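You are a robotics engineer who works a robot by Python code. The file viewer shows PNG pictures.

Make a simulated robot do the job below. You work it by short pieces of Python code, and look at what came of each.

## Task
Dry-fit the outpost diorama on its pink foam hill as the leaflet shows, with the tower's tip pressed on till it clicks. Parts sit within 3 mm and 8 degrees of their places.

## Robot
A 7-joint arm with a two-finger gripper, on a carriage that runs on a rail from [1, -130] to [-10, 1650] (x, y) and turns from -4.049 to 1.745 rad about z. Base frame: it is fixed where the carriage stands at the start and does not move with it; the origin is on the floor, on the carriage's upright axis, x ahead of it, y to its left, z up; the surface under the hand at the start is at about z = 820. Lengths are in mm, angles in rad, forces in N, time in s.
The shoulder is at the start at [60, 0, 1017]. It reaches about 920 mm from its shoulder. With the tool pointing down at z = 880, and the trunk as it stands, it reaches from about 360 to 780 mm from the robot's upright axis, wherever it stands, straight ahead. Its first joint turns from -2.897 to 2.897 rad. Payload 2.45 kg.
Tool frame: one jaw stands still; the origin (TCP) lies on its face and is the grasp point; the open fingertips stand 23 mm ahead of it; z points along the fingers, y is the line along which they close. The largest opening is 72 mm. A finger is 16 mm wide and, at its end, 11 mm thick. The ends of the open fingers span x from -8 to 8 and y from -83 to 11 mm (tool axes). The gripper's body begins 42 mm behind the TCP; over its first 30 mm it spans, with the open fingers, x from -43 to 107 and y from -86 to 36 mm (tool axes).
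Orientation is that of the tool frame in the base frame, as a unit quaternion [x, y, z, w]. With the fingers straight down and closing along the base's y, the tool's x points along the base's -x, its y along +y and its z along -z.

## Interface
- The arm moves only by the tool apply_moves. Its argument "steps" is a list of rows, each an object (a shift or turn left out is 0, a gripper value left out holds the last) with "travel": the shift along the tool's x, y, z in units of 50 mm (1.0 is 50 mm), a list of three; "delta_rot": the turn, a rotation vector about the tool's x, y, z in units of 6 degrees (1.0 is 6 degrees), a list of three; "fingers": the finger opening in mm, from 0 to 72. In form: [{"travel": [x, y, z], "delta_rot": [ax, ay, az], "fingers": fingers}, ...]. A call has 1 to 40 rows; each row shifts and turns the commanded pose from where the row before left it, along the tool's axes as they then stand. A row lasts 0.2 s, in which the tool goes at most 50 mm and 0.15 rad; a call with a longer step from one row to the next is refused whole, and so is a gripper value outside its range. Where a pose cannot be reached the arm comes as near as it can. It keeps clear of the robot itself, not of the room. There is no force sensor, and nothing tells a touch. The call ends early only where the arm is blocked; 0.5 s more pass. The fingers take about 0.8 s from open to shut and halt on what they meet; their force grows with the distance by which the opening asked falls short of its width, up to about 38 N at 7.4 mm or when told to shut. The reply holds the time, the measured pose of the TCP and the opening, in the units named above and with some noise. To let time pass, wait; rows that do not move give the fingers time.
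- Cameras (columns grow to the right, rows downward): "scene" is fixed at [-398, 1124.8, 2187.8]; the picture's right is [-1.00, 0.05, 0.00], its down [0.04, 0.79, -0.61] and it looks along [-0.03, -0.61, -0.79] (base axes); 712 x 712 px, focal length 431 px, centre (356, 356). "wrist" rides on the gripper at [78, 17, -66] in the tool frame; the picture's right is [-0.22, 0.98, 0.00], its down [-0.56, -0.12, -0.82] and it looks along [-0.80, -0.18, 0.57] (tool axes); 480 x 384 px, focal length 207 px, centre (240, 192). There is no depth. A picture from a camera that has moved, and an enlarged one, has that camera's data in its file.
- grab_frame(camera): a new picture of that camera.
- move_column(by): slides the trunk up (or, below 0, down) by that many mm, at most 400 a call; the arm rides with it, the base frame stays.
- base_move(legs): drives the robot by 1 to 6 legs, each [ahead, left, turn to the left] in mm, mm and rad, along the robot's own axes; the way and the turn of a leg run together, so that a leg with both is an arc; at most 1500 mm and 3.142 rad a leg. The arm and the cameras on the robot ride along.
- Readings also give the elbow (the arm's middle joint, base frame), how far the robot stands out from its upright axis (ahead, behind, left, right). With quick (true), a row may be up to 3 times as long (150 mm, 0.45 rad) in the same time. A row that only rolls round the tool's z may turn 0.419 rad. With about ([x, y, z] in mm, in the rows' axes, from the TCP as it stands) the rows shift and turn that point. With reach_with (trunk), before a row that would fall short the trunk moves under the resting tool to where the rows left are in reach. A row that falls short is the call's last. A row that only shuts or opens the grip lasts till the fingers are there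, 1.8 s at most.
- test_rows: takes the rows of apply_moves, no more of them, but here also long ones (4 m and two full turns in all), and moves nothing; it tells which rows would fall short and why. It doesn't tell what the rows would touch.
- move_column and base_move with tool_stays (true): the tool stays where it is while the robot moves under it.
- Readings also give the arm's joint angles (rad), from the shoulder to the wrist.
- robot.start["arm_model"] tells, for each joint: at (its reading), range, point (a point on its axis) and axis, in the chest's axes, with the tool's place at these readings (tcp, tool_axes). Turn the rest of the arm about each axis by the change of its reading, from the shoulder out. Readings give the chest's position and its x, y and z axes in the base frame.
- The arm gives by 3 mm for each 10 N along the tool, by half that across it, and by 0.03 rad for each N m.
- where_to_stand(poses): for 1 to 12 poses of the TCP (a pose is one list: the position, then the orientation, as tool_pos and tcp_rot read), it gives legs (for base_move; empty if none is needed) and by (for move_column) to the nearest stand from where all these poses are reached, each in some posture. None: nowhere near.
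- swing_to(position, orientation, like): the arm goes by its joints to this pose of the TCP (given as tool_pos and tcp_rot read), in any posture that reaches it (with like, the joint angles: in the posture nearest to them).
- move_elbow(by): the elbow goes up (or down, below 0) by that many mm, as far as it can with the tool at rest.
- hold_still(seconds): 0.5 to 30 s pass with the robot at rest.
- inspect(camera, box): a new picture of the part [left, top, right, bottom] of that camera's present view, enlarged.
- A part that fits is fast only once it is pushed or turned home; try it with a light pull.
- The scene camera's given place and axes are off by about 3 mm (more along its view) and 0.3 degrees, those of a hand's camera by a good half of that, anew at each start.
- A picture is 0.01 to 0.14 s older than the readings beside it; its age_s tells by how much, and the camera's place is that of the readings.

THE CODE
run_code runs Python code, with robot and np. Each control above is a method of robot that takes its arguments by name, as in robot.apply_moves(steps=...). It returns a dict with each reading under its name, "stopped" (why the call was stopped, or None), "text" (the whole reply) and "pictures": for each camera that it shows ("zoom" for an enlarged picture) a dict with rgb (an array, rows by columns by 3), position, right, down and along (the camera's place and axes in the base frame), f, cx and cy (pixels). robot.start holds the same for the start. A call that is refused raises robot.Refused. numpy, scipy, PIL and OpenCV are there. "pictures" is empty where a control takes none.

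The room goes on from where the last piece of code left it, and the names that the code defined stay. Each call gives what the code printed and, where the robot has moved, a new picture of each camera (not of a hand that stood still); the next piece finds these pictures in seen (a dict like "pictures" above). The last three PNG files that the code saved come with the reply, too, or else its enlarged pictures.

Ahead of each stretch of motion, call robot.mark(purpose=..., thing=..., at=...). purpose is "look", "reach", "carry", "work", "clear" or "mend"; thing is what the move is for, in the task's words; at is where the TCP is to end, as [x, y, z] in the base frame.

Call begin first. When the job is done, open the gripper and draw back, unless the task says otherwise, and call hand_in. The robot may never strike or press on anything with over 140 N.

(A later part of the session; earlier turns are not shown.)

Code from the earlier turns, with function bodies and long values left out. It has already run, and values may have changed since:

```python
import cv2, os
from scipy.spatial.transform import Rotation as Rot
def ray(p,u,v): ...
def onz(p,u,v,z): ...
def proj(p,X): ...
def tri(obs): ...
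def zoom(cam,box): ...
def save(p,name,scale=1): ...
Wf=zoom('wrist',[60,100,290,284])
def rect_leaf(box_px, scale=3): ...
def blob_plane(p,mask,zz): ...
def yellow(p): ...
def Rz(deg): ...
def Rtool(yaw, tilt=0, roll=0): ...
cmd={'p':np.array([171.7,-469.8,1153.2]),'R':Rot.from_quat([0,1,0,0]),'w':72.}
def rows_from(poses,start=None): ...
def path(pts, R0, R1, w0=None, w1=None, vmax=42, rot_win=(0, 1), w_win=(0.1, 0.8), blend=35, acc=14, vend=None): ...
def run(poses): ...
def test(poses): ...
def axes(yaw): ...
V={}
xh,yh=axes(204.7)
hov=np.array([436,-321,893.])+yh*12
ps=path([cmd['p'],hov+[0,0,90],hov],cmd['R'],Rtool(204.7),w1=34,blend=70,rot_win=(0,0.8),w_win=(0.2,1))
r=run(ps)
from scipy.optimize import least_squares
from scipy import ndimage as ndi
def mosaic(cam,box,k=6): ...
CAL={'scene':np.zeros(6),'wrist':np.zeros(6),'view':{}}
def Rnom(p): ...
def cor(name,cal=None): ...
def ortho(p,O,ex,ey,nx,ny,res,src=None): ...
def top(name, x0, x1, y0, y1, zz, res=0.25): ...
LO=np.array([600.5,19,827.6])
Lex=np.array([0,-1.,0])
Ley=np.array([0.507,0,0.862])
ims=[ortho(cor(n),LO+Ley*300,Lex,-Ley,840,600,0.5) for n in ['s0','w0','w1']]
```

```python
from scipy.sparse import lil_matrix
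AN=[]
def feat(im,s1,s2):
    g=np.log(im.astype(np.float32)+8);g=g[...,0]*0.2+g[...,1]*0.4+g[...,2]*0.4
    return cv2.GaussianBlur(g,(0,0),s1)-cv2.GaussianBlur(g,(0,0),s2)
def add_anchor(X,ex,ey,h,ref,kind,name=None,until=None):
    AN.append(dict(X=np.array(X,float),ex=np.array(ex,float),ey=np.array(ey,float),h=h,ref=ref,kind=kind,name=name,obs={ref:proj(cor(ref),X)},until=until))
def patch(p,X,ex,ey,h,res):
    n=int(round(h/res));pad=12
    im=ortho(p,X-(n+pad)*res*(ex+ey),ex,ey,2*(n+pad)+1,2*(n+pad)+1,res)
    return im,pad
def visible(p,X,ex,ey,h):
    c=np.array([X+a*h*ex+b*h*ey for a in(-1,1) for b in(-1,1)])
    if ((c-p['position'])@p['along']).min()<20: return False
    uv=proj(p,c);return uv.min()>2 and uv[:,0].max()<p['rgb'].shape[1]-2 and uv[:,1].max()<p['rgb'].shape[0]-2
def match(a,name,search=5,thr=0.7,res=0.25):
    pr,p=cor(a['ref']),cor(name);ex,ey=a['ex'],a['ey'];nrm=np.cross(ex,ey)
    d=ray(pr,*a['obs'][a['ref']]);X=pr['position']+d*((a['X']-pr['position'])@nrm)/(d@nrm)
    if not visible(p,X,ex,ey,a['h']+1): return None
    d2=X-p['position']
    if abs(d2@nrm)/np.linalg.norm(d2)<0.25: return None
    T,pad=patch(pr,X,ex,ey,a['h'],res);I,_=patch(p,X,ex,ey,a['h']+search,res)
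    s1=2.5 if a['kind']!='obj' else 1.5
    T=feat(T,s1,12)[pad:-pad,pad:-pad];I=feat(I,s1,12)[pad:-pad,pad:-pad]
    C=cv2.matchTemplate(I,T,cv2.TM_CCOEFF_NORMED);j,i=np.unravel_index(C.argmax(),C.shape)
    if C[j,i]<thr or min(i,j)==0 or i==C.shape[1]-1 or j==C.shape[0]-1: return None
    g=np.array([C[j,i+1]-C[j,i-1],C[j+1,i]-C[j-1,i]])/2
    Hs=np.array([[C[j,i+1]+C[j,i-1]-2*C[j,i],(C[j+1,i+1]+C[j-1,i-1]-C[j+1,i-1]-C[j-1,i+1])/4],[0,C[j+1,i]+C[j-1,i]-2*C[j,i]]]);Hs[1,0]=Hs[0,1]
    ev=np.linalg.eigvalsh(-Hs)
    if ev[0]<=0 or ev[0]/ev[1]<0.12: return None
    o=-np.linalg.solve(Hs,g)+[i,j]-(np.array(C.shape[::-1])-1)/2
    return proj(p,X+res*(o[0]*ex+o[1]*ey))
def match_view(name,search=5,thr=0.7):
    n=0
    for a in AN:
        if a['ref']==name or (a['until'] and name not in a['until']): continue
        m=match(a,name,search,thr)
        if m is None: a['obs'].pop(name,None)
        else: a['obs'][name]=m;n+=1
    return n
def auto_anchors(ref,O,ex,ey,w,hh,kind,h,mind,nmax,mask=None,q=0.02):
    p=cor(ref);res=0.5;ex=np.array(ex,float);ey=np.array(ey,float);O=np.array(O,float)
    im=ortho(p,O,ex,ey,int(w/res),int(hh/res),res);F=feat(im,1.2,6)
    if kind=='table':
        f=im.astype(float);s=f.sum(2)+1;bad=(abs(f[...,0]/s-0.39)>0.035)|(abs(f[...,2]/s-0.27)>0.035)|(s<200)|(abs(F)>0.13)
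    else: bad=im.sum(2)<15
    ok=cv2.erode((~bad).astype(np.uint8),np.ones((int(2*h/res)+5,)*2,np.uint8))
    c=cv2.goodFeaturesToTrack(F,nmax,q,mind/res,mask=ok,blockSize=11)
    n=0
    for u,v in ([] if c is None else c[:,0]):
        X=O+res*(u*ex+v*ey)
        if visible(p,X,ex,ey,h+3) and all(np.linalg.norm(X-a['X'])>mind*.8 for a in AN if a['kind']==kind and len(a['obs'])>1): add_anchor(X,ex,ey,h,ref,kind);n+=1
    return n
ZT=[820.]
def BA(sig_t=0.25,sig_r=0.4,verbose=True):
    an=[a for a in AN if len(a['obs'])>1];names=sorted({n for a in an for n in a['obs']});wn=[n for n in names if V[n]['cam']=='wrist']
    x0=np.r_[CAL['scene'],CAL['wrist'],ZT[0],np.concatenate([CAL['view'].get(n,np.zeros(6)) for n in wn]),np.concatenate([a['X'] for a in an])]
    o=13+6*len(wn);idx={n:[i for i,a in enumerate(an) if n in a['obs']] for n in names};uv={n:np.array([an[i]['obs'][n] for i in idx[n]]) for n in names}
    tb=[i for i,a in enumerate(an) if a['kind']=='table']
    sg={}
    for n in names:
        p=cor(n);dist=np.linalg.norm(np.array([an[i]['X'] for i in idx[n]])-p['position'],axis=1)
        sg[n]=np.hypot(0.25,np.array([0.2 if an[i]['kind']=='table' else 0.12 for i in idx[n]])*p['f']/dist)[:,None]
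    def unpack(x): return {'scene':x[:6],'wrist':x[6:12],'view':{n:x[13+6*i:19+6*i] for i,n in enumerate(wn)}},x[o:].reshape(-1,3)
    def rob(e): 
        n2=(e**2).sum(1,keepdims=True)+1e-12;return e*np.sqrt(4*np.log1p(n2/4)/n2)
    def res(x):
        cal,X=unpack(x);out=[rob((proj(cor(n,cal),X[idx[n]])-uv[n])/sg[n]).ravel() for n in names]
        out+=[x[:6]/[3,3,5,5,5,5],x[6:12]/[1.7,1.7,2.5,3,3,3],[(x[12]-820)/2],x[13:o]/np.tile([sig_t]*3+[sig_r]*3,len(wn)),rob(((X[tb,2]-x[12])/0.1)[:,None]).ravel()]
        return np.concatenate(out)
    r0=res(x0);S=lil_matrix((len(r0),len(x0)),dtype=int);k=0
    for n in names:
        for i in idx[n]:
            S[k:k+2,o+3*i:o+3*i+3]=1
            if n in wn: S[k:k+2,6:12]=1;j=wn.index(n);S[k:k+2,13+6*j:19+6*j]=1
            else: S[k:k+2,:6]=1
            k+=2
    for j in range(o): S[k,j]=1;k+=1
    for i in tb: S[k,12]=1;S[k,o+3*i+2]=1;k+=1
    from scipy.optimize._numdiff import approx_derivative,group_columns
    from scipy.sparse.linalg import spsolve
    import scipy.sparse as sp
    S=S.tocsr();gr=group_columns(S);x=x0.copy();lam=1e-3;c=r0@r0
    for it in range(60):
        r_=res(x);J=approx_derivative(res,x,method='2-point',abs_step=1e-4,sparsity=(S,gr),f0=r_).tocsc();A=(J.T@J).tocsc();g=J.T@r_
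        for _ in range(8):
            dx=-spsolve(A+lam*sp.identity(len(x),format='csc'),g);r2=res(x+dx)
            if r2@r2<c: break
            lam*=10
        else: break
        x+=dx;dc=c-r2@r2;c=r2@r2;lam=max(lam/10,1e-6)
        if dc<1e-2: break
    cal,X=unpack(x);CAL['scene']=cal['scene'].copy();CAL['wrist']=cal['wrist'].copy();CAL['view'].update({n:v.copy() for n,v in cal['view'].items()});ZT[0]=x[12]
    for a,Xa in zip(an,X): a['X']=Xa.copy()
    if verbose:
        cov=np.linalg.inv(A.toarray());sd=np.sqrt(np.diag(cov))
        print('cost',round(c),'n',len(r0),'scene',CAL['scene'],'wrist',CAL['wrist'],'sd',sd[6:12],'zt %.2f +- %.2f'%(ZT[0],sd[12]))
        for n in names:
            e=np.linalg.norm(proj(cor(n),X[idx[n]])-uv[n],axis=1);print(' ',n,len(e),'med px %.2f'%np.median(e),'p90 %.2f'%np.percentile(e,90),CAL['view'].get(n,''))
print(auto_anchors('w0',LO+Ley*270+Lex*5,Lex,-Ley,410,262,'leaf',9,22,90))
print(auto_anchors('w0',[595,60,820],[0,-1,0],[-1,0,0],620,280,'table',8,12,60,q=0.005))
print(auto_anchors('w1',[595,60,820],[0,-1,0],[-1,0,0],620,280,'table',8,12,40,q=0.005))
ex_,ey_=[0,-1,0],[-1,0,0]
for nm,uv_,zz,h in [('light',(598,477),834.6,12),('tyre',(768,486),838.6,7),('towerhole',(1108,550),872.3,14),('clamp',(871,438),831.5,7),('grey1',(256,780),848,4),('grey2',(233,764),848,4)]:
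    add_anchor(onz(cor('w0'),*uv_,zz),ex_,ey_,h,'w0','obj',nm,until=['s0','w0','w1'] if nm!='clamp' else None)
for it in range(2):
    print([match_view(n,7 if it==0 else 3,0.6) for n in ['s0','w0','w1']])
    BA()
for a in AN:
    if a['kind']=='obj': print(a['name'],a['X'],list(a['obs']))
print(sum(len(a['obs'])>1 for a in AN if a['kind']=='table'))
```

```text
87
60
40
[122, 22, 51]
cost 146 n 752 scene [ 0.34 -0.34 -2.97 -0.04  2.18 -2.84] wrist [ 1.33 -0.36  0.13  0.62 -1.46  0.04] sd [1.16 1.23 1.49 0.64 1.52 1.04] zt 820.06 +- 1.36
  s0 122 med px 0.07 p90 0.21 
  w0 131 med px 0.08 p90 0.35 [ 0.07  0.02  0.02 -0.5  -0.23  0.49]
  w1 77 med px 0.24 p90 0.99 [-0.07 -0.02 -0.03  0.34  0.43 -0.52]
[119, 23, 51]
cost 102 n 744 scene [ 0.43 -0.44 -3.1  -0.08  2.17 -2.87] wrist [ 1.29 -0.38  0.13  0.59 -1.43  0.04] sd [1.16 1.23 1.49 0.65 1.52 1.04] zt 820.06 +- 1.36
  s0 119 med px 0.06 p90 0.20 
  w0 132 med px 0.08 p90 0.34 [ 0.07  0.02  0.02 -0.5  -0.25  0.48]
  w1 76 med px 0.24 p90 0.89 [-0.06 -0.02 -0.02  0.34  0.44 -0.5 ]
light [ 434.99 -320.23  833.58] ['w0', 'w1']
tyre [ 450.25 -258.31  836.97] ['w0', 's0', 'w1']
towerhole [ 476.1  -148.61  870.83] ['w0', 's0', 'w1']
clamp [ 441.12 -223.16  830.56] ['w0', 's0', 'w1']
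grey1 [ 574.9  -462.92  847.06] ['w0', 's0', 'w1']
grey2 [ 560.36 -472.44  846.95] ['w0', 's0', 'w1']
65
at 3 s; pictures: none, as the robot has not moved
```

```python
def circ(c,r,a0=0,a1=360,n=60,ax=None):
    a=np.radians(np.linspace(a0,a1,n));P=np.c_[np.cos(a),np.sin(a),0*a]*r
    if ax is not None:
        ax=np.asarray(ax,float)/np.linalg.norm(ax);v=np.cross([0,0,1],ax);s=np.linalg.norm(v)
        if s>1e-9: P=Rot.from_rotvec(v/s*np.arctan2(s,ax[2])).apply(P)
    return np.asarray(c,float)+P
def seg(a,b,n=20,m=0.08): return np.asarray(a,float)+np.linspace(m,1-m,n)[:,None]*(np.asarray(b,float)-a)
def place(P,c,hd): return Rz(hd).apply(P)+c
def stad(c,hd,L,W,n=16):
    s=(L-W)/2;r=W/2
    return [place(q,c,hd) for q in [circ([s,0,0],r,-90,90,n),seg([s,r,0],[-s,r,0],n),circ([-s,0,0],r,90,270,n),seg([-s,-r,0],[s,-r,0],n)]]
def rect(c,hd,L,W,n=16):
    k=np.array([[L,-W,0],[L,W,0],[-L,W,0],[-L,-W,0]])/2
    return [place(seg(k[i],k[(i+1)%4],n),c,hd) for i in range(4)]
def sil(p,a,b,r,n=14,r2=None):
    a=np.asarray(a,float);b=np.asarray(b,float);ax=(b-a)/np.linalg.norm(b-a);d=p['position']-a;d-=ax*(d@ax);D=np.linalg.norm(d);d/=D;s=np.cross(ax,d)
    cs=r/D;sn=np.sqrt(1-cs*cs);r2=r if r2 is None else r2
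    return [seg(a+r*(cs*d+k*sn*s),b+r2*(cs*d+k*sn*s),n,0) for k in(1,-1)]
def near(p,c,r,half=75,far=False,n=30):
    d=p['position']-c;a=np.degrees(np.arctan2(d[1],d[0]))+(180 if far else 0);return circ(c,r,a-half,a+half,n)
def edges(p,curves,rad,minc=1.2):
    im=p['rgb'];out=[]
    for C in curves:
        uv=proj(p,C);t=np.gradient(uv,axis=0);t/=np.linalg.norm(t,axis=1,keepdims=True)+1e-9;nr=np.c_[-t[:,1],t[:,0]]
        dist=np.linalg.norm(C.mean(0)-p['position']);R_=max(2.,rad*p['f']/dist);s=np.arange(-R_-4,R_+4.01,0.25)
        prof=0
        for k in(-1,0,1):
            q=uv[:,None]+s[None,:,None]*nr[:,None]+k*t[:,None]-0.5
            prof=prof+np.stack([ndi.map_coordinates(im[...,c],[q[...,1],q[...,0]],order=1,output=np.float32,mode='nearest') for c in range(3)],-1)/3
        prof=np.sqrt(prof+4)*18
        g=np.linalg.norm(ndi.gaussian_filter1d(prof,3.5,axis=1,order=1),axis=2)*4
        gw=g*np.exp(-0.5*(s/R_/1.2)**2)*(abs(s)<=R_);lm=np.zeros_like(g,bool);lm[:,1:-1]=(g[:,1:-1]>=g[:,2:])&(g[:,1:-1]>=g[:,:-2]);gw*=lm
        i=np.clip(gw.argmax(1),1,len(s)-2);k=np.arange(len(uv));a,b,c=g[k,i-1],g[k,i],g[k,i+1]
        off=s[i]+0.25*np.clip((a-c)/(2*(a-2*b+c)-1e-9),-1,1)
        ok=(gw[k,i]>minc)&(uv[:,0]>3)&(uv[:,1]>3)&(uv[:,0]<im.shape[1]-3)&(uv[:,1]<im.shape[0]-3)
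        out.append((uv+off[:,None]*nr,nr,ok,np.hypot(0.3,0.1*p['f']/dist)))
    return out
def efit(model,x0,names,fix=(),prior=None,rads=(2,1,0.6,0.5),show=None,verbose=True,minc=1.2):
    keys=[k for k in x0 if k not in fix];x=dict(x0);ps=[cor(n) if isinstance(n,str) else n for n in names];prior=prior or {}
    for rad in rads:
        E=[edges(p,model(x,p),rad,minc) for p in ps]
        def res(v):
            y=dict(x);y.update(zip(keys,v));o=[]
            for p,e in zip(ps,E):
                for C,(q,nr,ok,sg) in zip(model(y,p),e): o.append((((proj(p,C)-q)*nr).sum(1)/sg)[ok])
            o.append([(y[k]-x0[k])/prior.get(k,20) for k in keys])
            return np.concatenate(o)
        s=least_squares(res,[x[k] for k in keys],loss='cauchy',f_scale=max(1.,rad*2));x.update(zip(keys,s.x))
    if verbose:
        J=s.jac;sd=np.sqrt(np.diag(np.linalg.pinv(J.T@J)))*2
        print(' '.join('%s=%.2f(%.2f)'%(k,x[k],e) for k,e in zip(keys,sd)),'| n',len(s.fun),'med %.2f'%np.median(abs(s.fun)))
    if show: save(np.hstack([overlay(p,model(x,p),E[i]) for i,p in enumerate(ps) if len(model(x,p))]),show)
    return x
def overlay(p,curves,E=None,size=640,pad=0.25):
    uv=np.vstack([proj(p,C) for C in curves]);lo,hi=uv.min(0),uv.max(0);c=(lo+hi)/2;h=max(hi-lo)*(0.5+pad);k=size/(2*h)
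    A=np.float32([[k,0,size/2-k*c[0]+0.5*k-0.5],[0,k,size/2-k*c[1]+0.5*k-0.5]]);im=cv2.warpAffine(p['rgb'],A,(size,size),flags=cv2.INTER_CUBIC)
    im=np.ascontiguousarray((255*(im/255.)**0.75).astype(np.uint8))
    for i,C in enumerate(curves):
        q=((proj(p,C)-c)*k+size/2-0.5)
        for a in q: cv2.circle(im,(int(a[0]*16),int(a[1]*16)),18,(0,255,0),-1,cv2.LINE_AA,4)
    return im
F={}
def m_light(x,p):
    c=np.array([x['x'],x['y'],x['z']]);o=stad(c,x['hd'],x['Ly'],x['Wy'])
    b=stad([x['x'],x['y'],ZT[0]+0.3],x['hd'],x['L'],x['W']);t=stad([x['x'],x['y'],x['z']-x['dz']],x['hd'],x['L'],x['W'])
    return o+([b[1],t[3]] if p['cam']=='scene' else [b[2][3:-3],t[0][3:-3],t[3],t[1]])
F['light']=efit(m_light,dict(x=435,y=-320.2,z=833.6,hd=24.7,Ly=29.5,Wy=9,L=42,W=19,dz=1),['s0','w0','w1'],prior={'dz':0.3},show='a.png')
def m_slot(x,p):
    c=np.array([x['x'],x['y'],x['z']]);o=rect(c,x['hd'],x['L'],x['W']);b=rect(c-[0,0,x['d']],x['hd'],x['L'],x['W'])
    return o+([b[2][:6]] if p['cam']=='scene' else [b[3][:-3]])
F['slot']=efit(m_slot,dict(x=386,y=-99,z=849,hd=90,L=52.5,W=10,d=5),['s0','w0'],show='b.png')
save(np.hstack([top('s0',370,460,-70,40,F['slot']['z'],0.125)]),'c.png')
```

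```text
x=435.87(0.15) y=-319.89(0.04) z=833.09(0.17) hd=24.88(0.27) Ly=31.86(0.24) Wy=9.40(0.09) L=40.40(0.28) W=19.78(0.09) dz=1.76(0.21) | n 319 med 0.83
x=385.48(0.08) y=-98.67(0.08) z=848.72(0.09) hd=90.34(0.20) L=53.19(0.11) W=10.18(0.11) d=5.43(0.13) | n 143 med 0.28
at 3 s; pictures: a.png, b.png, c.png
```

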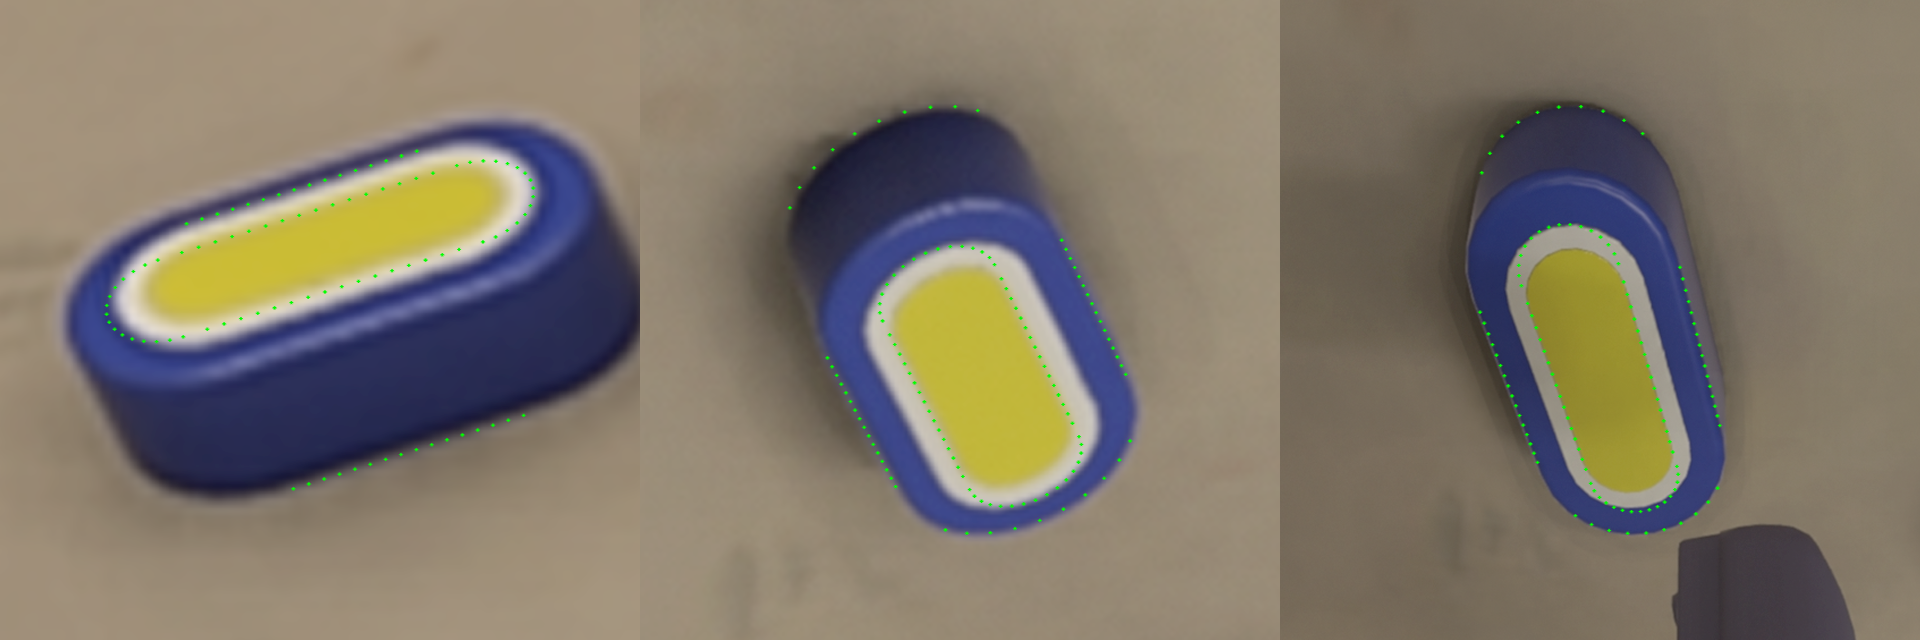

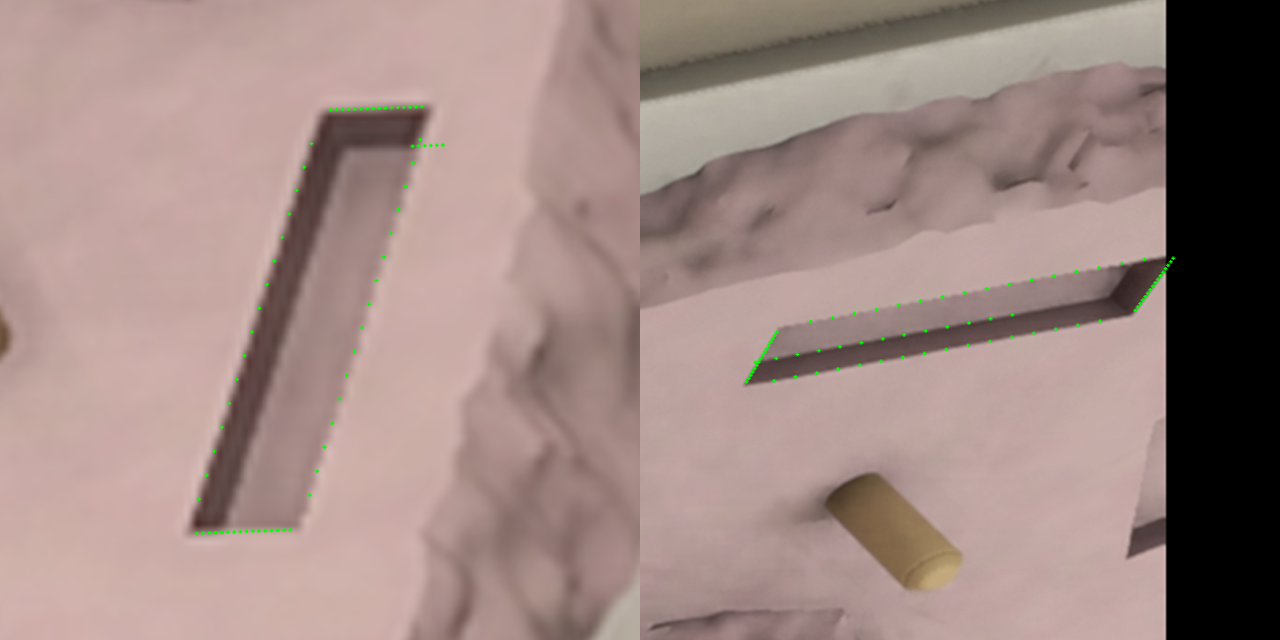

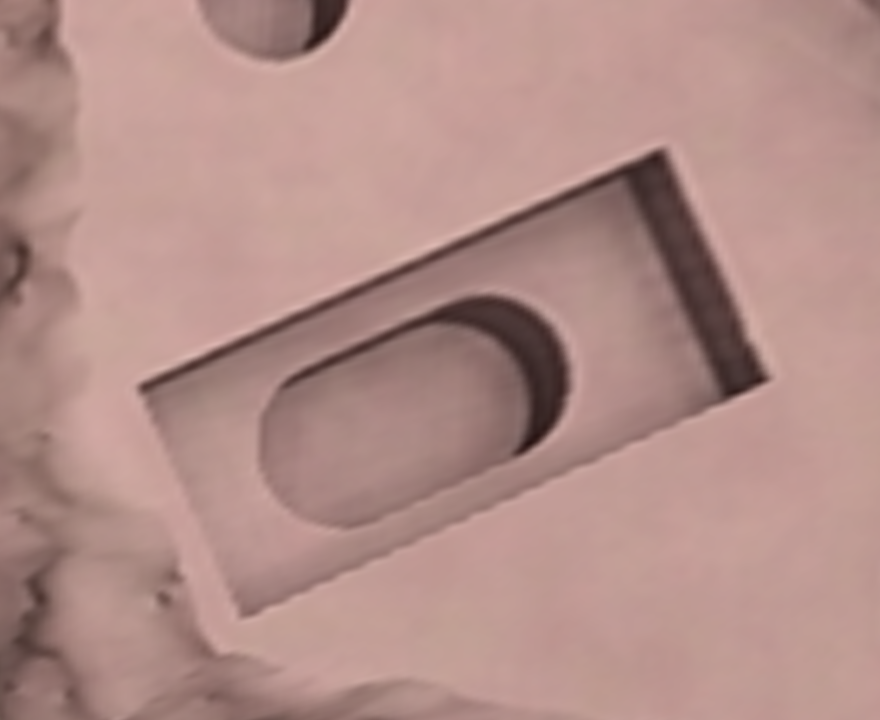

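```python
F['light']=efit(m_light,dict(x=435.5,y=-320,z=833.3,hd=24.8,Ly=32,Wy=12.5,L=40,W=19.8,dz=1.2),['s0','w0','w1'],prior={'dz':0.5},rads=(1,0.6,0.5),show='a.png')
def m_rec(x,p):
    c=np.array([x['x'],x['y'],x['z']]);o=rect(c,x['hd'],x['L'],x['W']);b=rect(c-[0,0,x['d']],x['hd'],x['L'],x['W'])
    c2=c+Rz(x['hd']).apply([x['ox'],x['oy'],-x['d']]);s=stad(c2,x['hd'],x['L2'],x['W2']);s2=stad(c2-[0,0,x['d2']],x['hd'],x['L2'],x['W2'])
    return o+[b[2][2:]]+s+[s2[2][3:-2]]
F['rec']=efit(m_rec,dict(x=413,y=-17,z=F['slot']['z'],hd=114,L=72,W=32,d=5,ox=0,oy=0,L2=41,W2=21,d2=5),['s0'],fix=['z'],rads=(2,1.2,0.8),show='b.png',minc=0.6)
# camera in tool frame
R_tc=np.diag([-1,1,-1.])@Rnom(V['w0']);p_tc=np.array([78,17,-66.])
def toolview(name):
    p=V[name];d=CAL['wrist'];R=R_tc@Rot.from_rotvec(d[3:]*1e-3).as_matrix()
    return dict(rgb=p['rgb'],f=p['f'],cx=p['cx'],cy=p['cy'],position=p_tc+R_tc@d[:3],right=R[:,0],down=R[:,1],along=R[:,2],cam='wrist',name=name)
tv=toolview('w1');print(tv['position'])
cv_=[seg([8,0,23],[8,0,-15],m=0),seg([8,0,23],[8,11,23],m=0),seg([8,-33.9,23],[8,-33.9,-15],m=0),seg([-8,-33.9,23],[-8,-33.9,-15],m=0),seg([8,-33.9,23],[-8,-33.9,23],m=0)]
save(overlay(tv,cv_,size=1300,pad=0.15),'c.png')
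```

```text
x=435.40(0.09) y=-319.94(0.03) z=833.53(0.11) hd=24.89(0.24) Ly=31.14(0.15) Wy=13.23(0.09) L=39.89(0.24) W=19.65(0.07) dz=1.37(0.17) | n 337 med 0.56
x=412.07(0.08) y=-16.48(0.11) hd=114.30(0.20) L=72.26(0.23) W=32.25(0.15) d=5.63(0.23) ox=0.25(0.25) oy=0.03(0.11) L2=40.76(0.31) W2=21.20(0.14) d2=3.16(0.35) | n 160 med 0.14
[ 77.83  18.28 -65.62]
at 3 s; pictures: a.png, b.png, c.png
```

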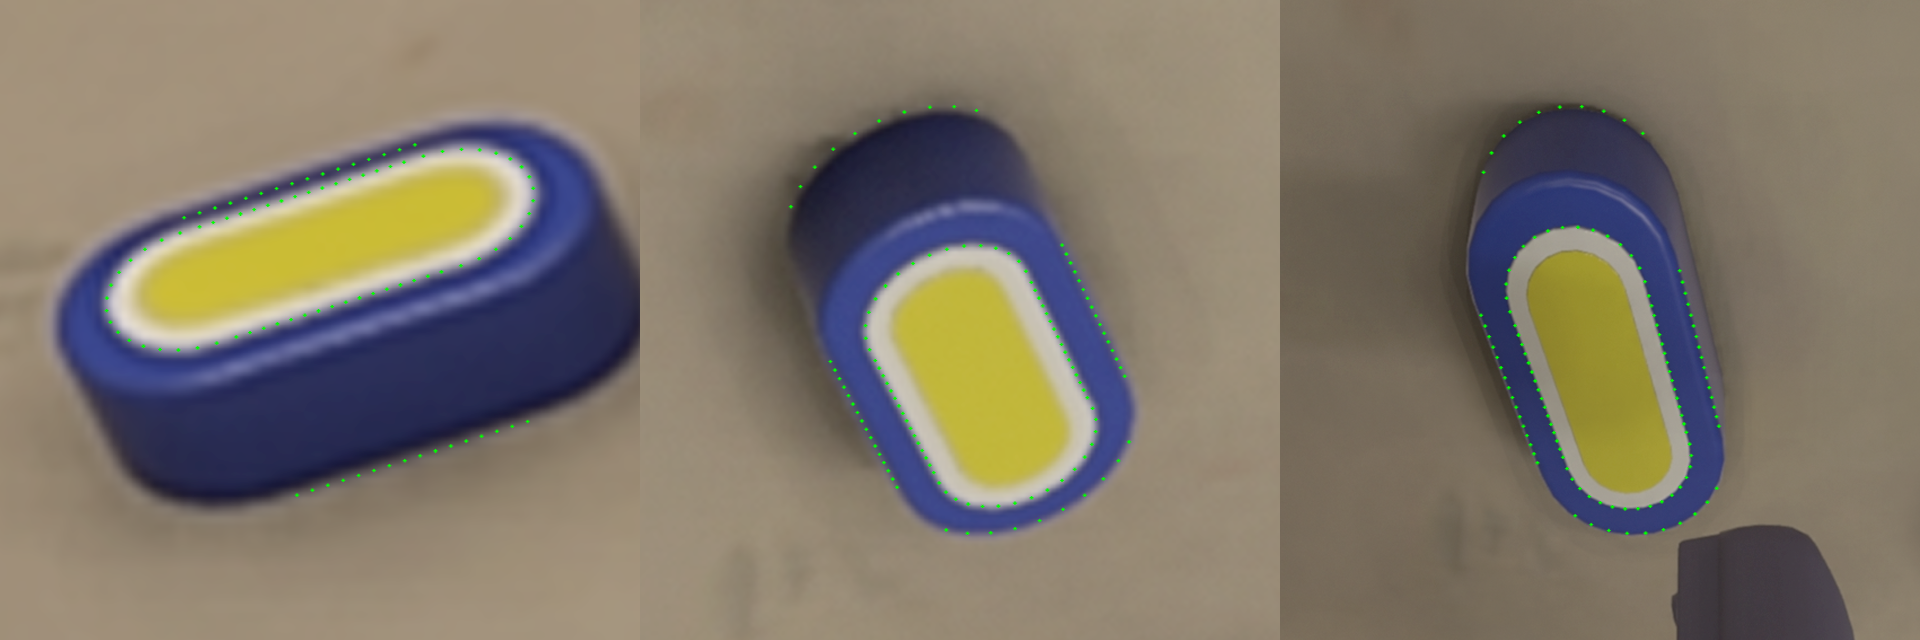

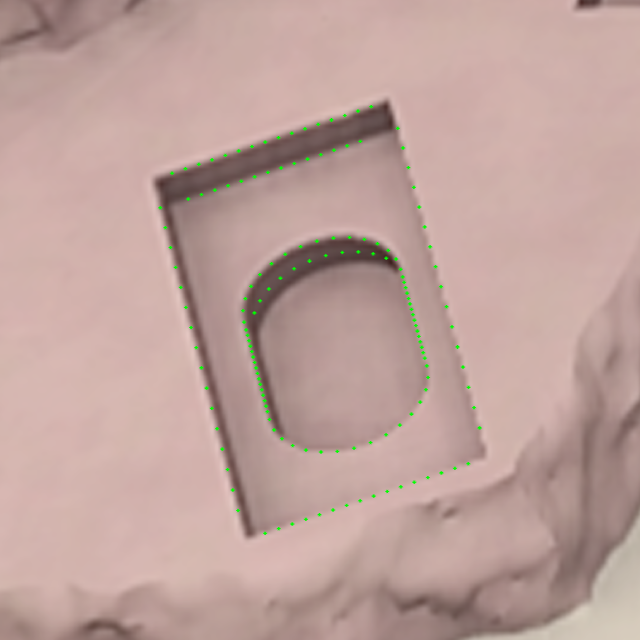

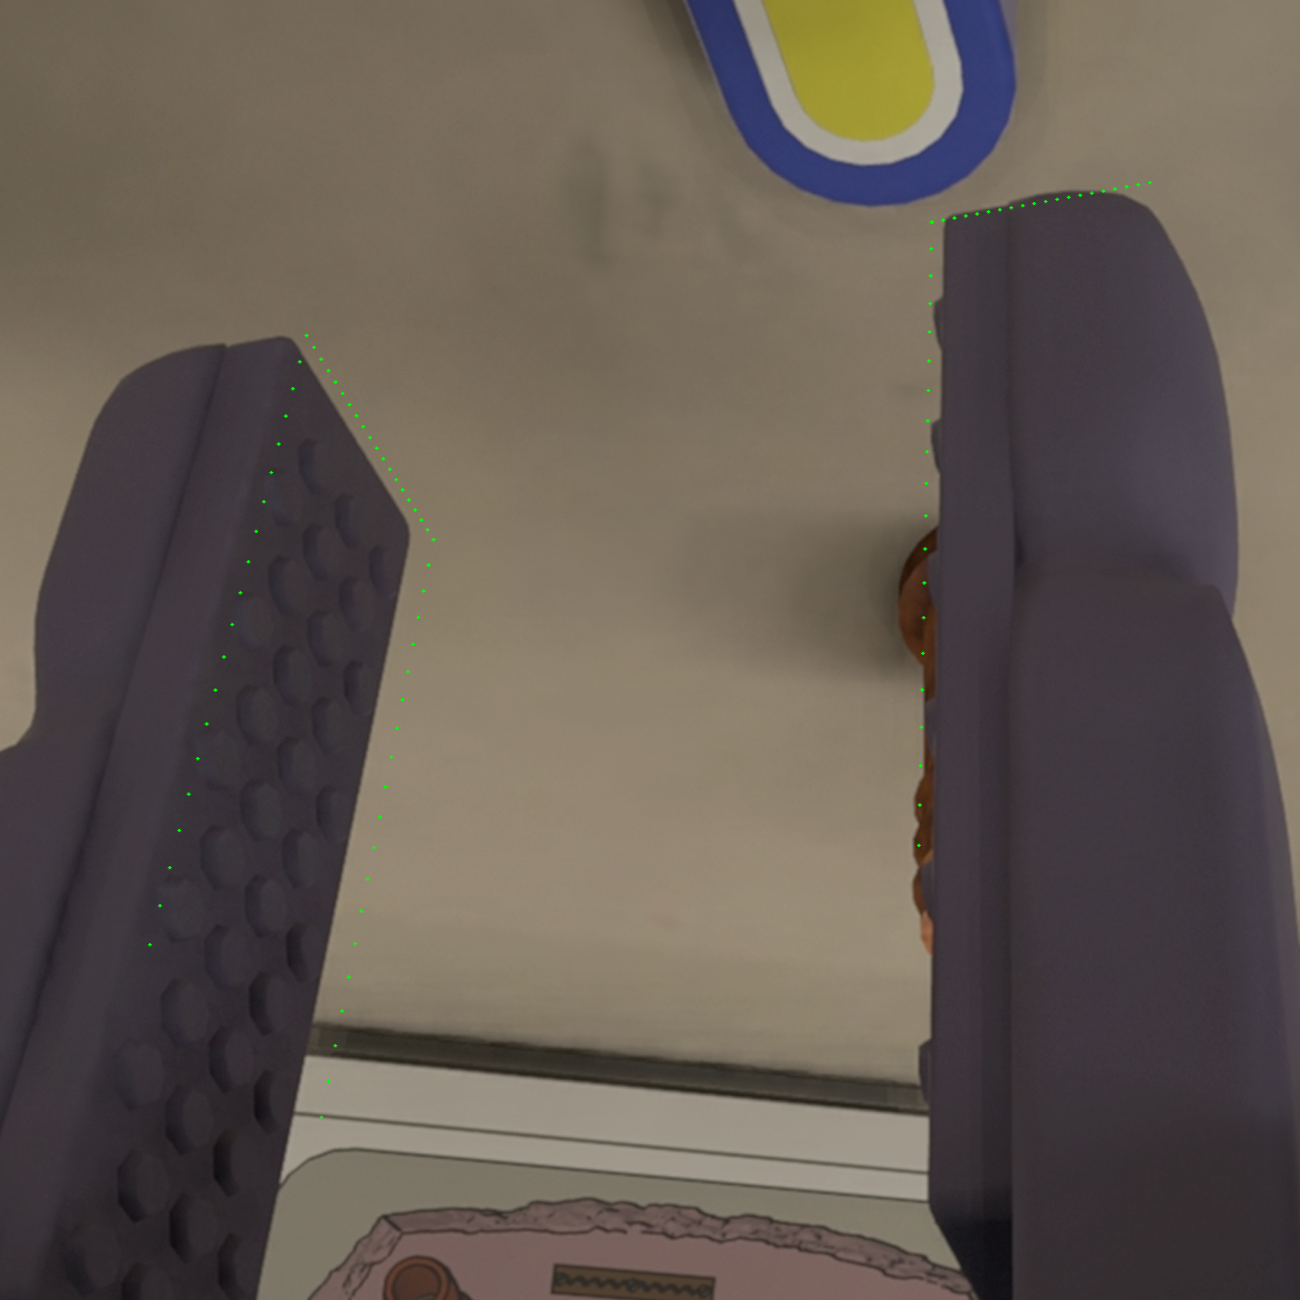

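```python
def tool_from_pic(p,e=None):
    R=Rnom(p);pos=p['position']
    if e is not None: pos=pos+e[:3];R=Rot.from_rotvec(e[3:]*1e-3).as_matrix()@R
    Rt=R@R_tc.T
    return pos-Rt@p_tc,Rot.from_matrix(Rt)
def tool_of(name): return tool_from_pic(V[name],CAL['view'].get(name))
def now(verbose=True):
    p,R=tool_from_pic(robot.grab_frame(camera='wrist')['pictures']['wrist'])
    if verbose: print('actual',p,'off',p-cmd['p'],'rot off',np.degrees((R*cmd['R'].inv()).as_rotvec()))
    return p,R
def aim(P,R,name=None):
    # commanded pose that should give actual pose P,R, taking the present offset as lasting
    p,Q=tool_of(name) if name else now(False)
    return np.array(P,float)-(p-cmd['p']),(Q*cmd['R'].inv()).inv()*R
now()
L_=F['light'];yaw=L_['hd']+180;xh,yh=axes(yaw)
G=np.array([L_['x'],L_['y'],851.3])+yh*11.0
P,R=aim(G,Rtool(yaw),'w1');print(G,P)
robot.mark(purpose='reach',thing='blue and yellow light (leaflet step 2)',at=G.tolist())
r=run(path([cmd['p'],P+[0,0,20],P],cmd['R'],R,vmax=20,acc=8,blend=10))
now()
V['w2']=mosaic('wrist',[120,70,340,240]);save(V['w2'],'a.png')
```

```text
actual [ 431.8  -311.49  893.38] off [ 0.81 -1.39  0.38] rot off [ 0.03  0.09 -0.13]
[ 430.77 -309.96  851.3 ] [ 430.04 -308.53  850.97]
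t 4.7 stopped None pos [429.6, -308.5, 851.3] err [-0.44  0.03  0.33] rot err deg [ 0.21 -0.08  0.02] w 33.9 q [0.784, 0.714, 0.119, 1.936, -0.298, 0.578, -1.148]
actual [ 429.46 -308.84  852.26] off [-0.58 -0.31  1.29] rot off [ 0.11 -0.13 -0.02]
at 5 s; pictures: scene, wrist, a.png
```

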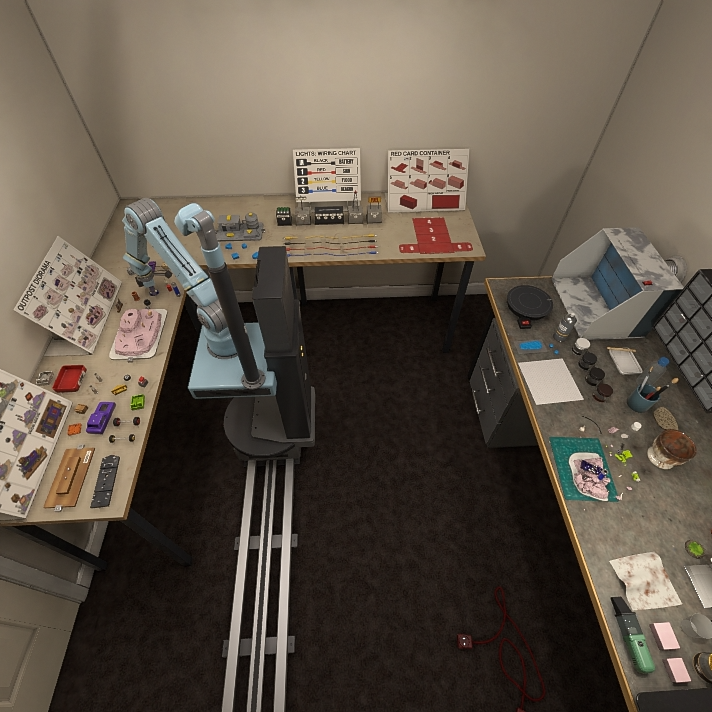

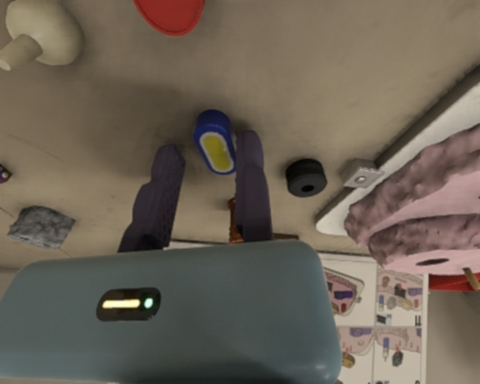

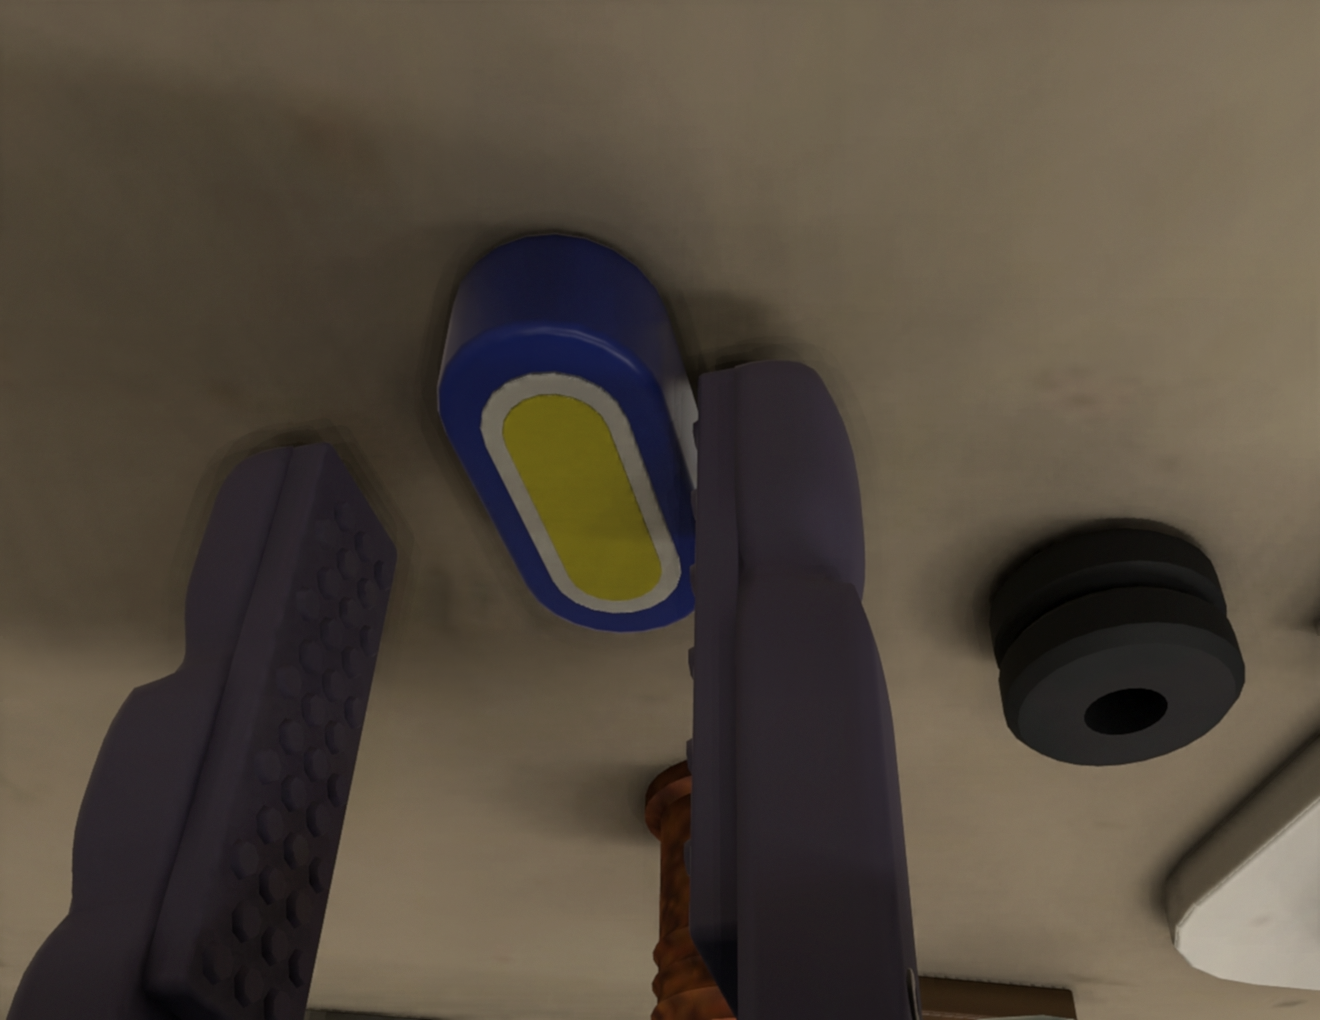

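```python
V['w2']=mosaic('wrist',[0,0,480,384])
for a in AN:
    if a['until'] and a['name']!='light': a['until']=None
print(match_view('w2',4,0.65));BA(sig_t=1.0,sig_r=2)
print(match_view('w2',2,0.65));BA(sig_t=0.25,sig_r=0.6)
F['light']=efit(m_light,F['light'],['s0','w0','w1'],prior={'dz':0.5},rads=(0.6,0.5))
x=efit(lambda x,p:stad([x['x'],x['y'],x['z']],x['hd'],x['Ly'],x['Wy']),F['light'],['w2'],fix=['z','L','W','dz'],rads=(1,0.6,0.5))
print(tool_of('w2')[0])
```

```text
56
cost 147 n 871 scene [-0.07 -0.94 -1.36  0.15  2.3  -3.14] wrist [ 0.63 -0.48  0.08  0.84 -0.59 -0.12] sd [1.51 1.37 1.84 1.2  1.76 1.41] zt 820.24 +- 1.42
  s0 119 med px 0.06 p90 0.18 
  w0 132 med px 0.09 p90 0.40 [ 0.31  0.28  0.18 -1.02  0.08 -0.02]
  w1 79 med px 0.25 p90 1.00 [-0.41  0.21  0.29  0.06  1.08 -0.98]
  w2 56 med px 0.25 p90 0.96 [ 0.12 -0.4  -0.61  0.62 -0.4   0.82]
56
cost 157 n 874 scene [-0.19 -0.73 -1.82 -0.01  2.61 -3.05] wrist [ 1.55 -0.89 -0.42  0.64 -0.71  0.08] sd [1.11 1.21 1.46 0.64 1.51 1.05] zt 820.45 +- 1.35
  s0 119 med px 0.06 p90 0.19 
  w0 133 med px 0.09 p90 0.36 [ 0.07  0.03  0.01 -0.74 -0.08  0.12]
  w1 79 med px 0.26 p90 0.91 [-0.31  0.26  0.37  0.06  0.74 -0.9 ]
  w2 56 med px 0.21 p90 1.03 [ 0.24 -0.28 -0.39  0.55 -0.34  0.76]
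x=434.22(0.08) y=-319.56(0.04) z=833.91(0.10) hd=25.16(0.29) Ly=31.05(0.14) Wy=13.24(0.10) L=39.30(0.24) W=19.44(0.13) dz=0.99(0.20) | n 325 med 0.59
x=434.24(0.07) y=-319.55(0.04) hd=25.03(0.33) Ly=31.09(0.15) Wy=13.05(0.08) | n 69 med 0.09
[ 429.7  -309.03  851.9 ]
at 5 s; pictures: 217_zoom.png, 218_zoom.png, 219_zoom.png
```

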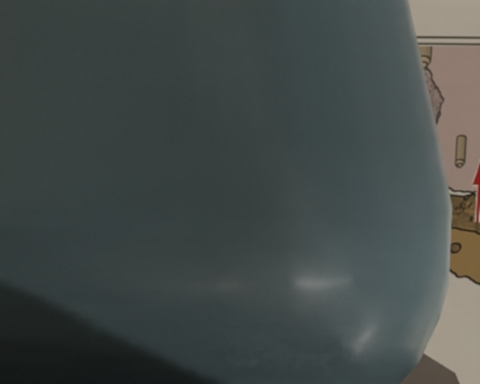

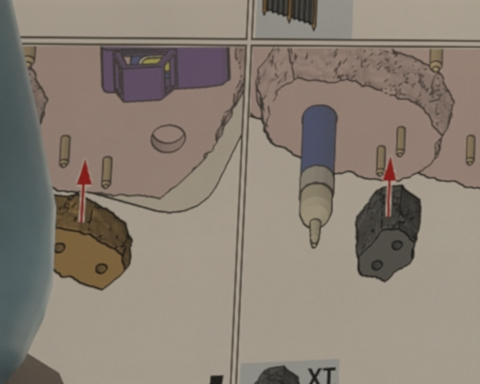

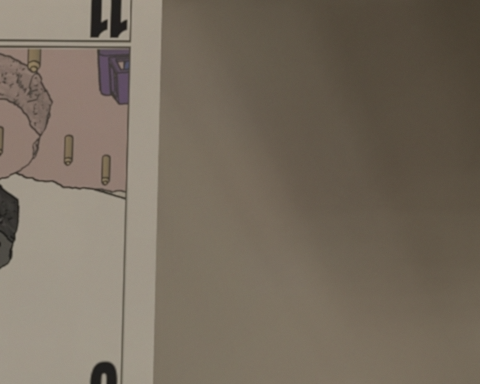

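```python
Wf['cam']='wrist';V['wf']=Wf
def m_fing(x,p):
    w={'wf':72.2,'w1':33.9,'w2':33.9}[p['name']];T=np.array([x['x'],x['y'],x['z']]);b=x['b'];h=x['h']
    o=[seg([h,b,23],[h,b,18]),seg([h,1,23],[h,3,23],8),seg([h,-w-b,23],[-h,-w-b,23],m=.15),seg([-h,-w-b,22],[-h,-w-b,-15]),seg([h,-w-1.2,23],[h,-w-3,23],8)]
    return [q+T for q in o]
x=efit(m_fing,dict(x=0,y=0,z=0,b=0.5,h=7.8),[toolview(n) for n in['wf','w1','w2']],prior={'b':0.3,'h':0.2},rads=(1,0.6,0.4),show='a.png')
print(toolview('w1')['position'])
```

```text
x=0.56(0.12) y=0.07(0.07) z=1.00(0.15) b=0.93(0.04) h=7.63(0.04) | n 233 med 0.16
[ 78.5   18.7  -65.51]
at 5 s; pictures: a.png
```

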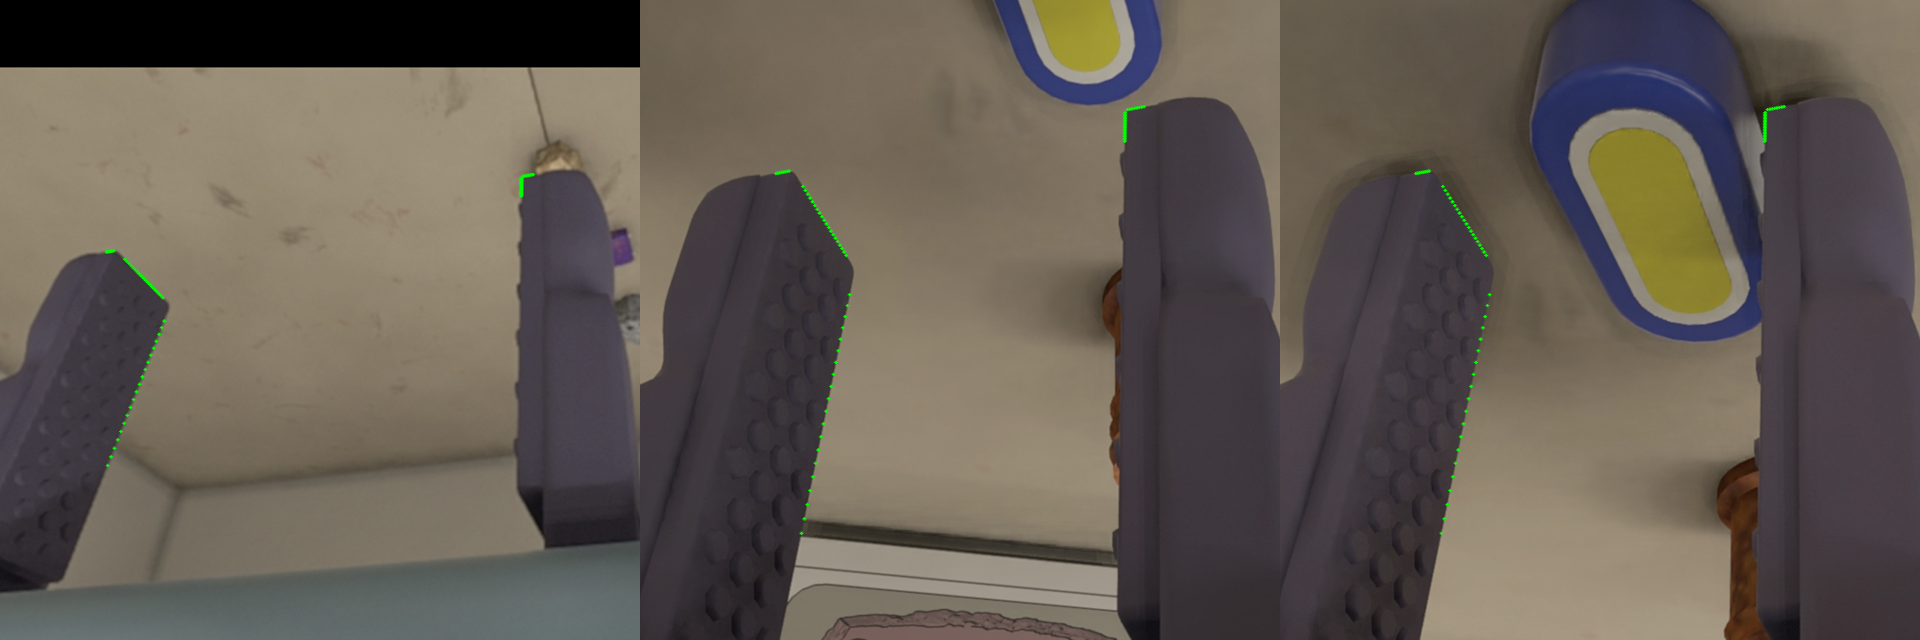

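```python
import inspect as _i
W_PRI=R_tc.T@(np.array([77.94,18.63,-66.4])-p_tc)
def BA(sig_t=0.45,sig_r=1.0,verbose=True,shown=3):
    an=[a for a in AN if len(a['obs'])>1];names=[n for n in V if any(n in a['obs'] for a in an)];wn=[n for n in names if V[n]['cam']=='wrist']
    x0=np.r_[CAL['scene'],CAL['wrist'],ZT[0],np.concatenate([CAL['view'].get(n,np.zeros(6)) for n in wn]),np.concatenate([a['X'] for a in an])]
    o=13+6*len(wn);idx={n:[i for i,a in enumerate(an) if n in a['obs']] for n in names};uv={n:np.array([an[i]['obs'][n] for i in idx[n]]) for n in names}
    tb=[i for i,a in enumerate(an) if a['kind']=='table']
    sg={}
    for n in names:
        p=cor(n);dist=np.linalg.norm(np.array([an[i]['X'] for i in idx[n]])-p['position'],axis=1)
        sg[n]=np.hypot(0.2,np.array([0.15 if an[i]['kind']=='table' else 0.08 for i in idx[n]])*p['f']/dist)[:,None]
    def unpack(x): return {'scene':x[:6],'wrist':x[6:12],'view':{n:x[13+6*i:19+6*i] for i,n in enumerate(wn)}},x[o:].reshape(-1,3)
    def rob(e): 
        n2=(e**2).sum(1,keepdims=True)+1e-12;return e*np.sqrt(4*np.log1p(n2/4)/n2)
    def res(x):
        cal,X=unpack(x);out=[rob((proj(cor(n,cal),X[idx[n]])-uv[n])/sg[n]).ravel() for n in names]
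        out+=[x[:6]/[3,3,5,5,5,5],(x[6:12]-np.r_[W_PRI,0,0,0])/[.3,.3,.3,3,3,3],[(x[12]-820)/2],x[13:o]/np.tile([sig_t]*3+[sig_r]*3,len(wn)),rob(((X[tb,2]-x[12])/0.1)[:,None]).ravel()]
        return np.concatenate(out)
    r0=res(x0);S=lil_matrix((len(r0),len(x0)),dtype=int);k=0
    for n in names:
        for i in idx[n]:
            S[k:k+2,o+3*i:o+3*i+3]=1
            if n in wn: S[k:k+2,6:12]=1;j=wn.index(n);S[k:k+2,13+6*j:19+6*j]=1
            else: S[k:k+2,:6]=1
            k+=2
    for j in range(o): S[k,j]=1;k+=1
    for i in tb: S[k,12]=1;S[k,o+3*i+2]=1;k+=1
    from scipy.optimize._numdiff import approx_derivative,group_columns
    from scipy.sparse.linalg import spsolve
    import scipy.sparse as sp
    S=S.tocsr();gr=group_columns(S);x=x0.copy();lam=1e-3;c=r0@r0
    for it in range(40):
        r_=res(x);J=approx_derivative(res,x,method='2-point',abs_step=1e-4,sparsity=(S,gr),f0=r_).tocsc();A=(J.T@J).tocsc();g=J.T@r_
        for _ in range(8):
            dx=-spsolve(A+lam*sp.identity(len(x),format='csc'),g);r2=res(x+dx)
            if r2@r2<c: break
            lam*=10
        else: break
        x+=dx;dc=c-r2@r2;c=r2@r2;lam=max(lam/10,1e-6)
        if dc<1e-2: break
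    cal,X=unpack(x);CAL['scene']=cal['scene'].copy();CAL['wrist']=cal['wrist'].copy();CAL['view'].update({n:v.copy() for n,v in cal['view'].items()});ZT[0]=x[12]
    for a,Xa in zip(an,X): a['X']=Xa.copy()
    if verbose:
        print('cost',round(c),'n',len(r0),'scene',CAL['scene'],'wrist',CAL['wrist'],'zt %.2f'%ZT[0])
        for n in names[-shown:]:
            e=np.linalg.norm(proj(cor(n),X[idx[n]])-uv[n],axis=1);print(' ',n,len(e),'med px %.2f'%np.median(e),'p90 %.2f'%np.percentile(e,90),CAL['view'].get(n,''))
BA()
F['slot']=efit(m_slot,F['slot'],['s0','w0'],rads=(1.5,0.8,0.5))
F['rec'].update(z=F['slot']['z'],d2=5)
F['rec']=efit(m_rec,F['rec'],['s0'],fix=['z','d2'],rads=(1.5,0.8),minc=0.6)
F['light']=efit(m_light,F['light'],['s0','w0','w1'],prior={'dz':0.5},rads=(1,0.6,0.5))
p,R=tool_of('w2');print(p,'light in tool',R.inv().apply([F['light']['x'],F['light']['y'],ZT[0]]-p))
def grip(w):
    r=robot.apply_moves(steps=[{'fingers':float(w)}]);cmd['w']=w;print('grip',r['grip_width'],r['stopped'],'t',r['time']);return r
grip(16)
V['w2c']=mosaic('wrist',[180,100,260,190]);save(V['w2c'],'a.png',2)
```

```text
cost 197 n 874 scene [ 0.07 -1.25 -2.04  0.08  2.28 -3.49] wrist [ 1.64  0.12 -0.47  0.98 -0.31 -0.23] zt 821.16
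  w0 133 med px 0.08 p90 0.36 [ 0.13  0.16  0.08 -0.95 -0.05  0.07]
  w1 79 med px 0.23 p90 0.92 [-0.33  0.23  0.36  0.11  0.98 -0.93]
  w2 56 med px 0.21 p90 0.93 [ 0.21 -0.36 -0.51  0.66 -0.43  0.85]
x=385.25(0.11) y=-99.01(0.11) z=849.08(0.12) hd=90.41(0.24) L=52.80(0.26) W=10.17(0.12) d=5.39(0.14) | n 127 med 0.40
x=411.66(0.08) y=-16.83(0.11) hd=114.32(0.20) L=72.20(0.23) W=32.23(0.15) d=5.62(0.23) ox=0.43(0.26) oy=0.04(0.11) L2=40.36(0.34) W2=21.19(0.14) | n 163 med 0.15
x=434.68(0.09) y=-319.32(0.03) z=834.63(0.11) hd=24.95(0.24) Ly=31.10(0.14) Wy=13.22(0.09) L=39.85(0.24) W=19.63(0.07) dz=1.36(0.17) | n 337 med 0.54
[ 429.68 -309.09  851.79] light in tool [ -0.03 -11.37  30.64]
grip 19.4 None t 5.5
at 5 s; pictures: scene, wrist, a.png
```

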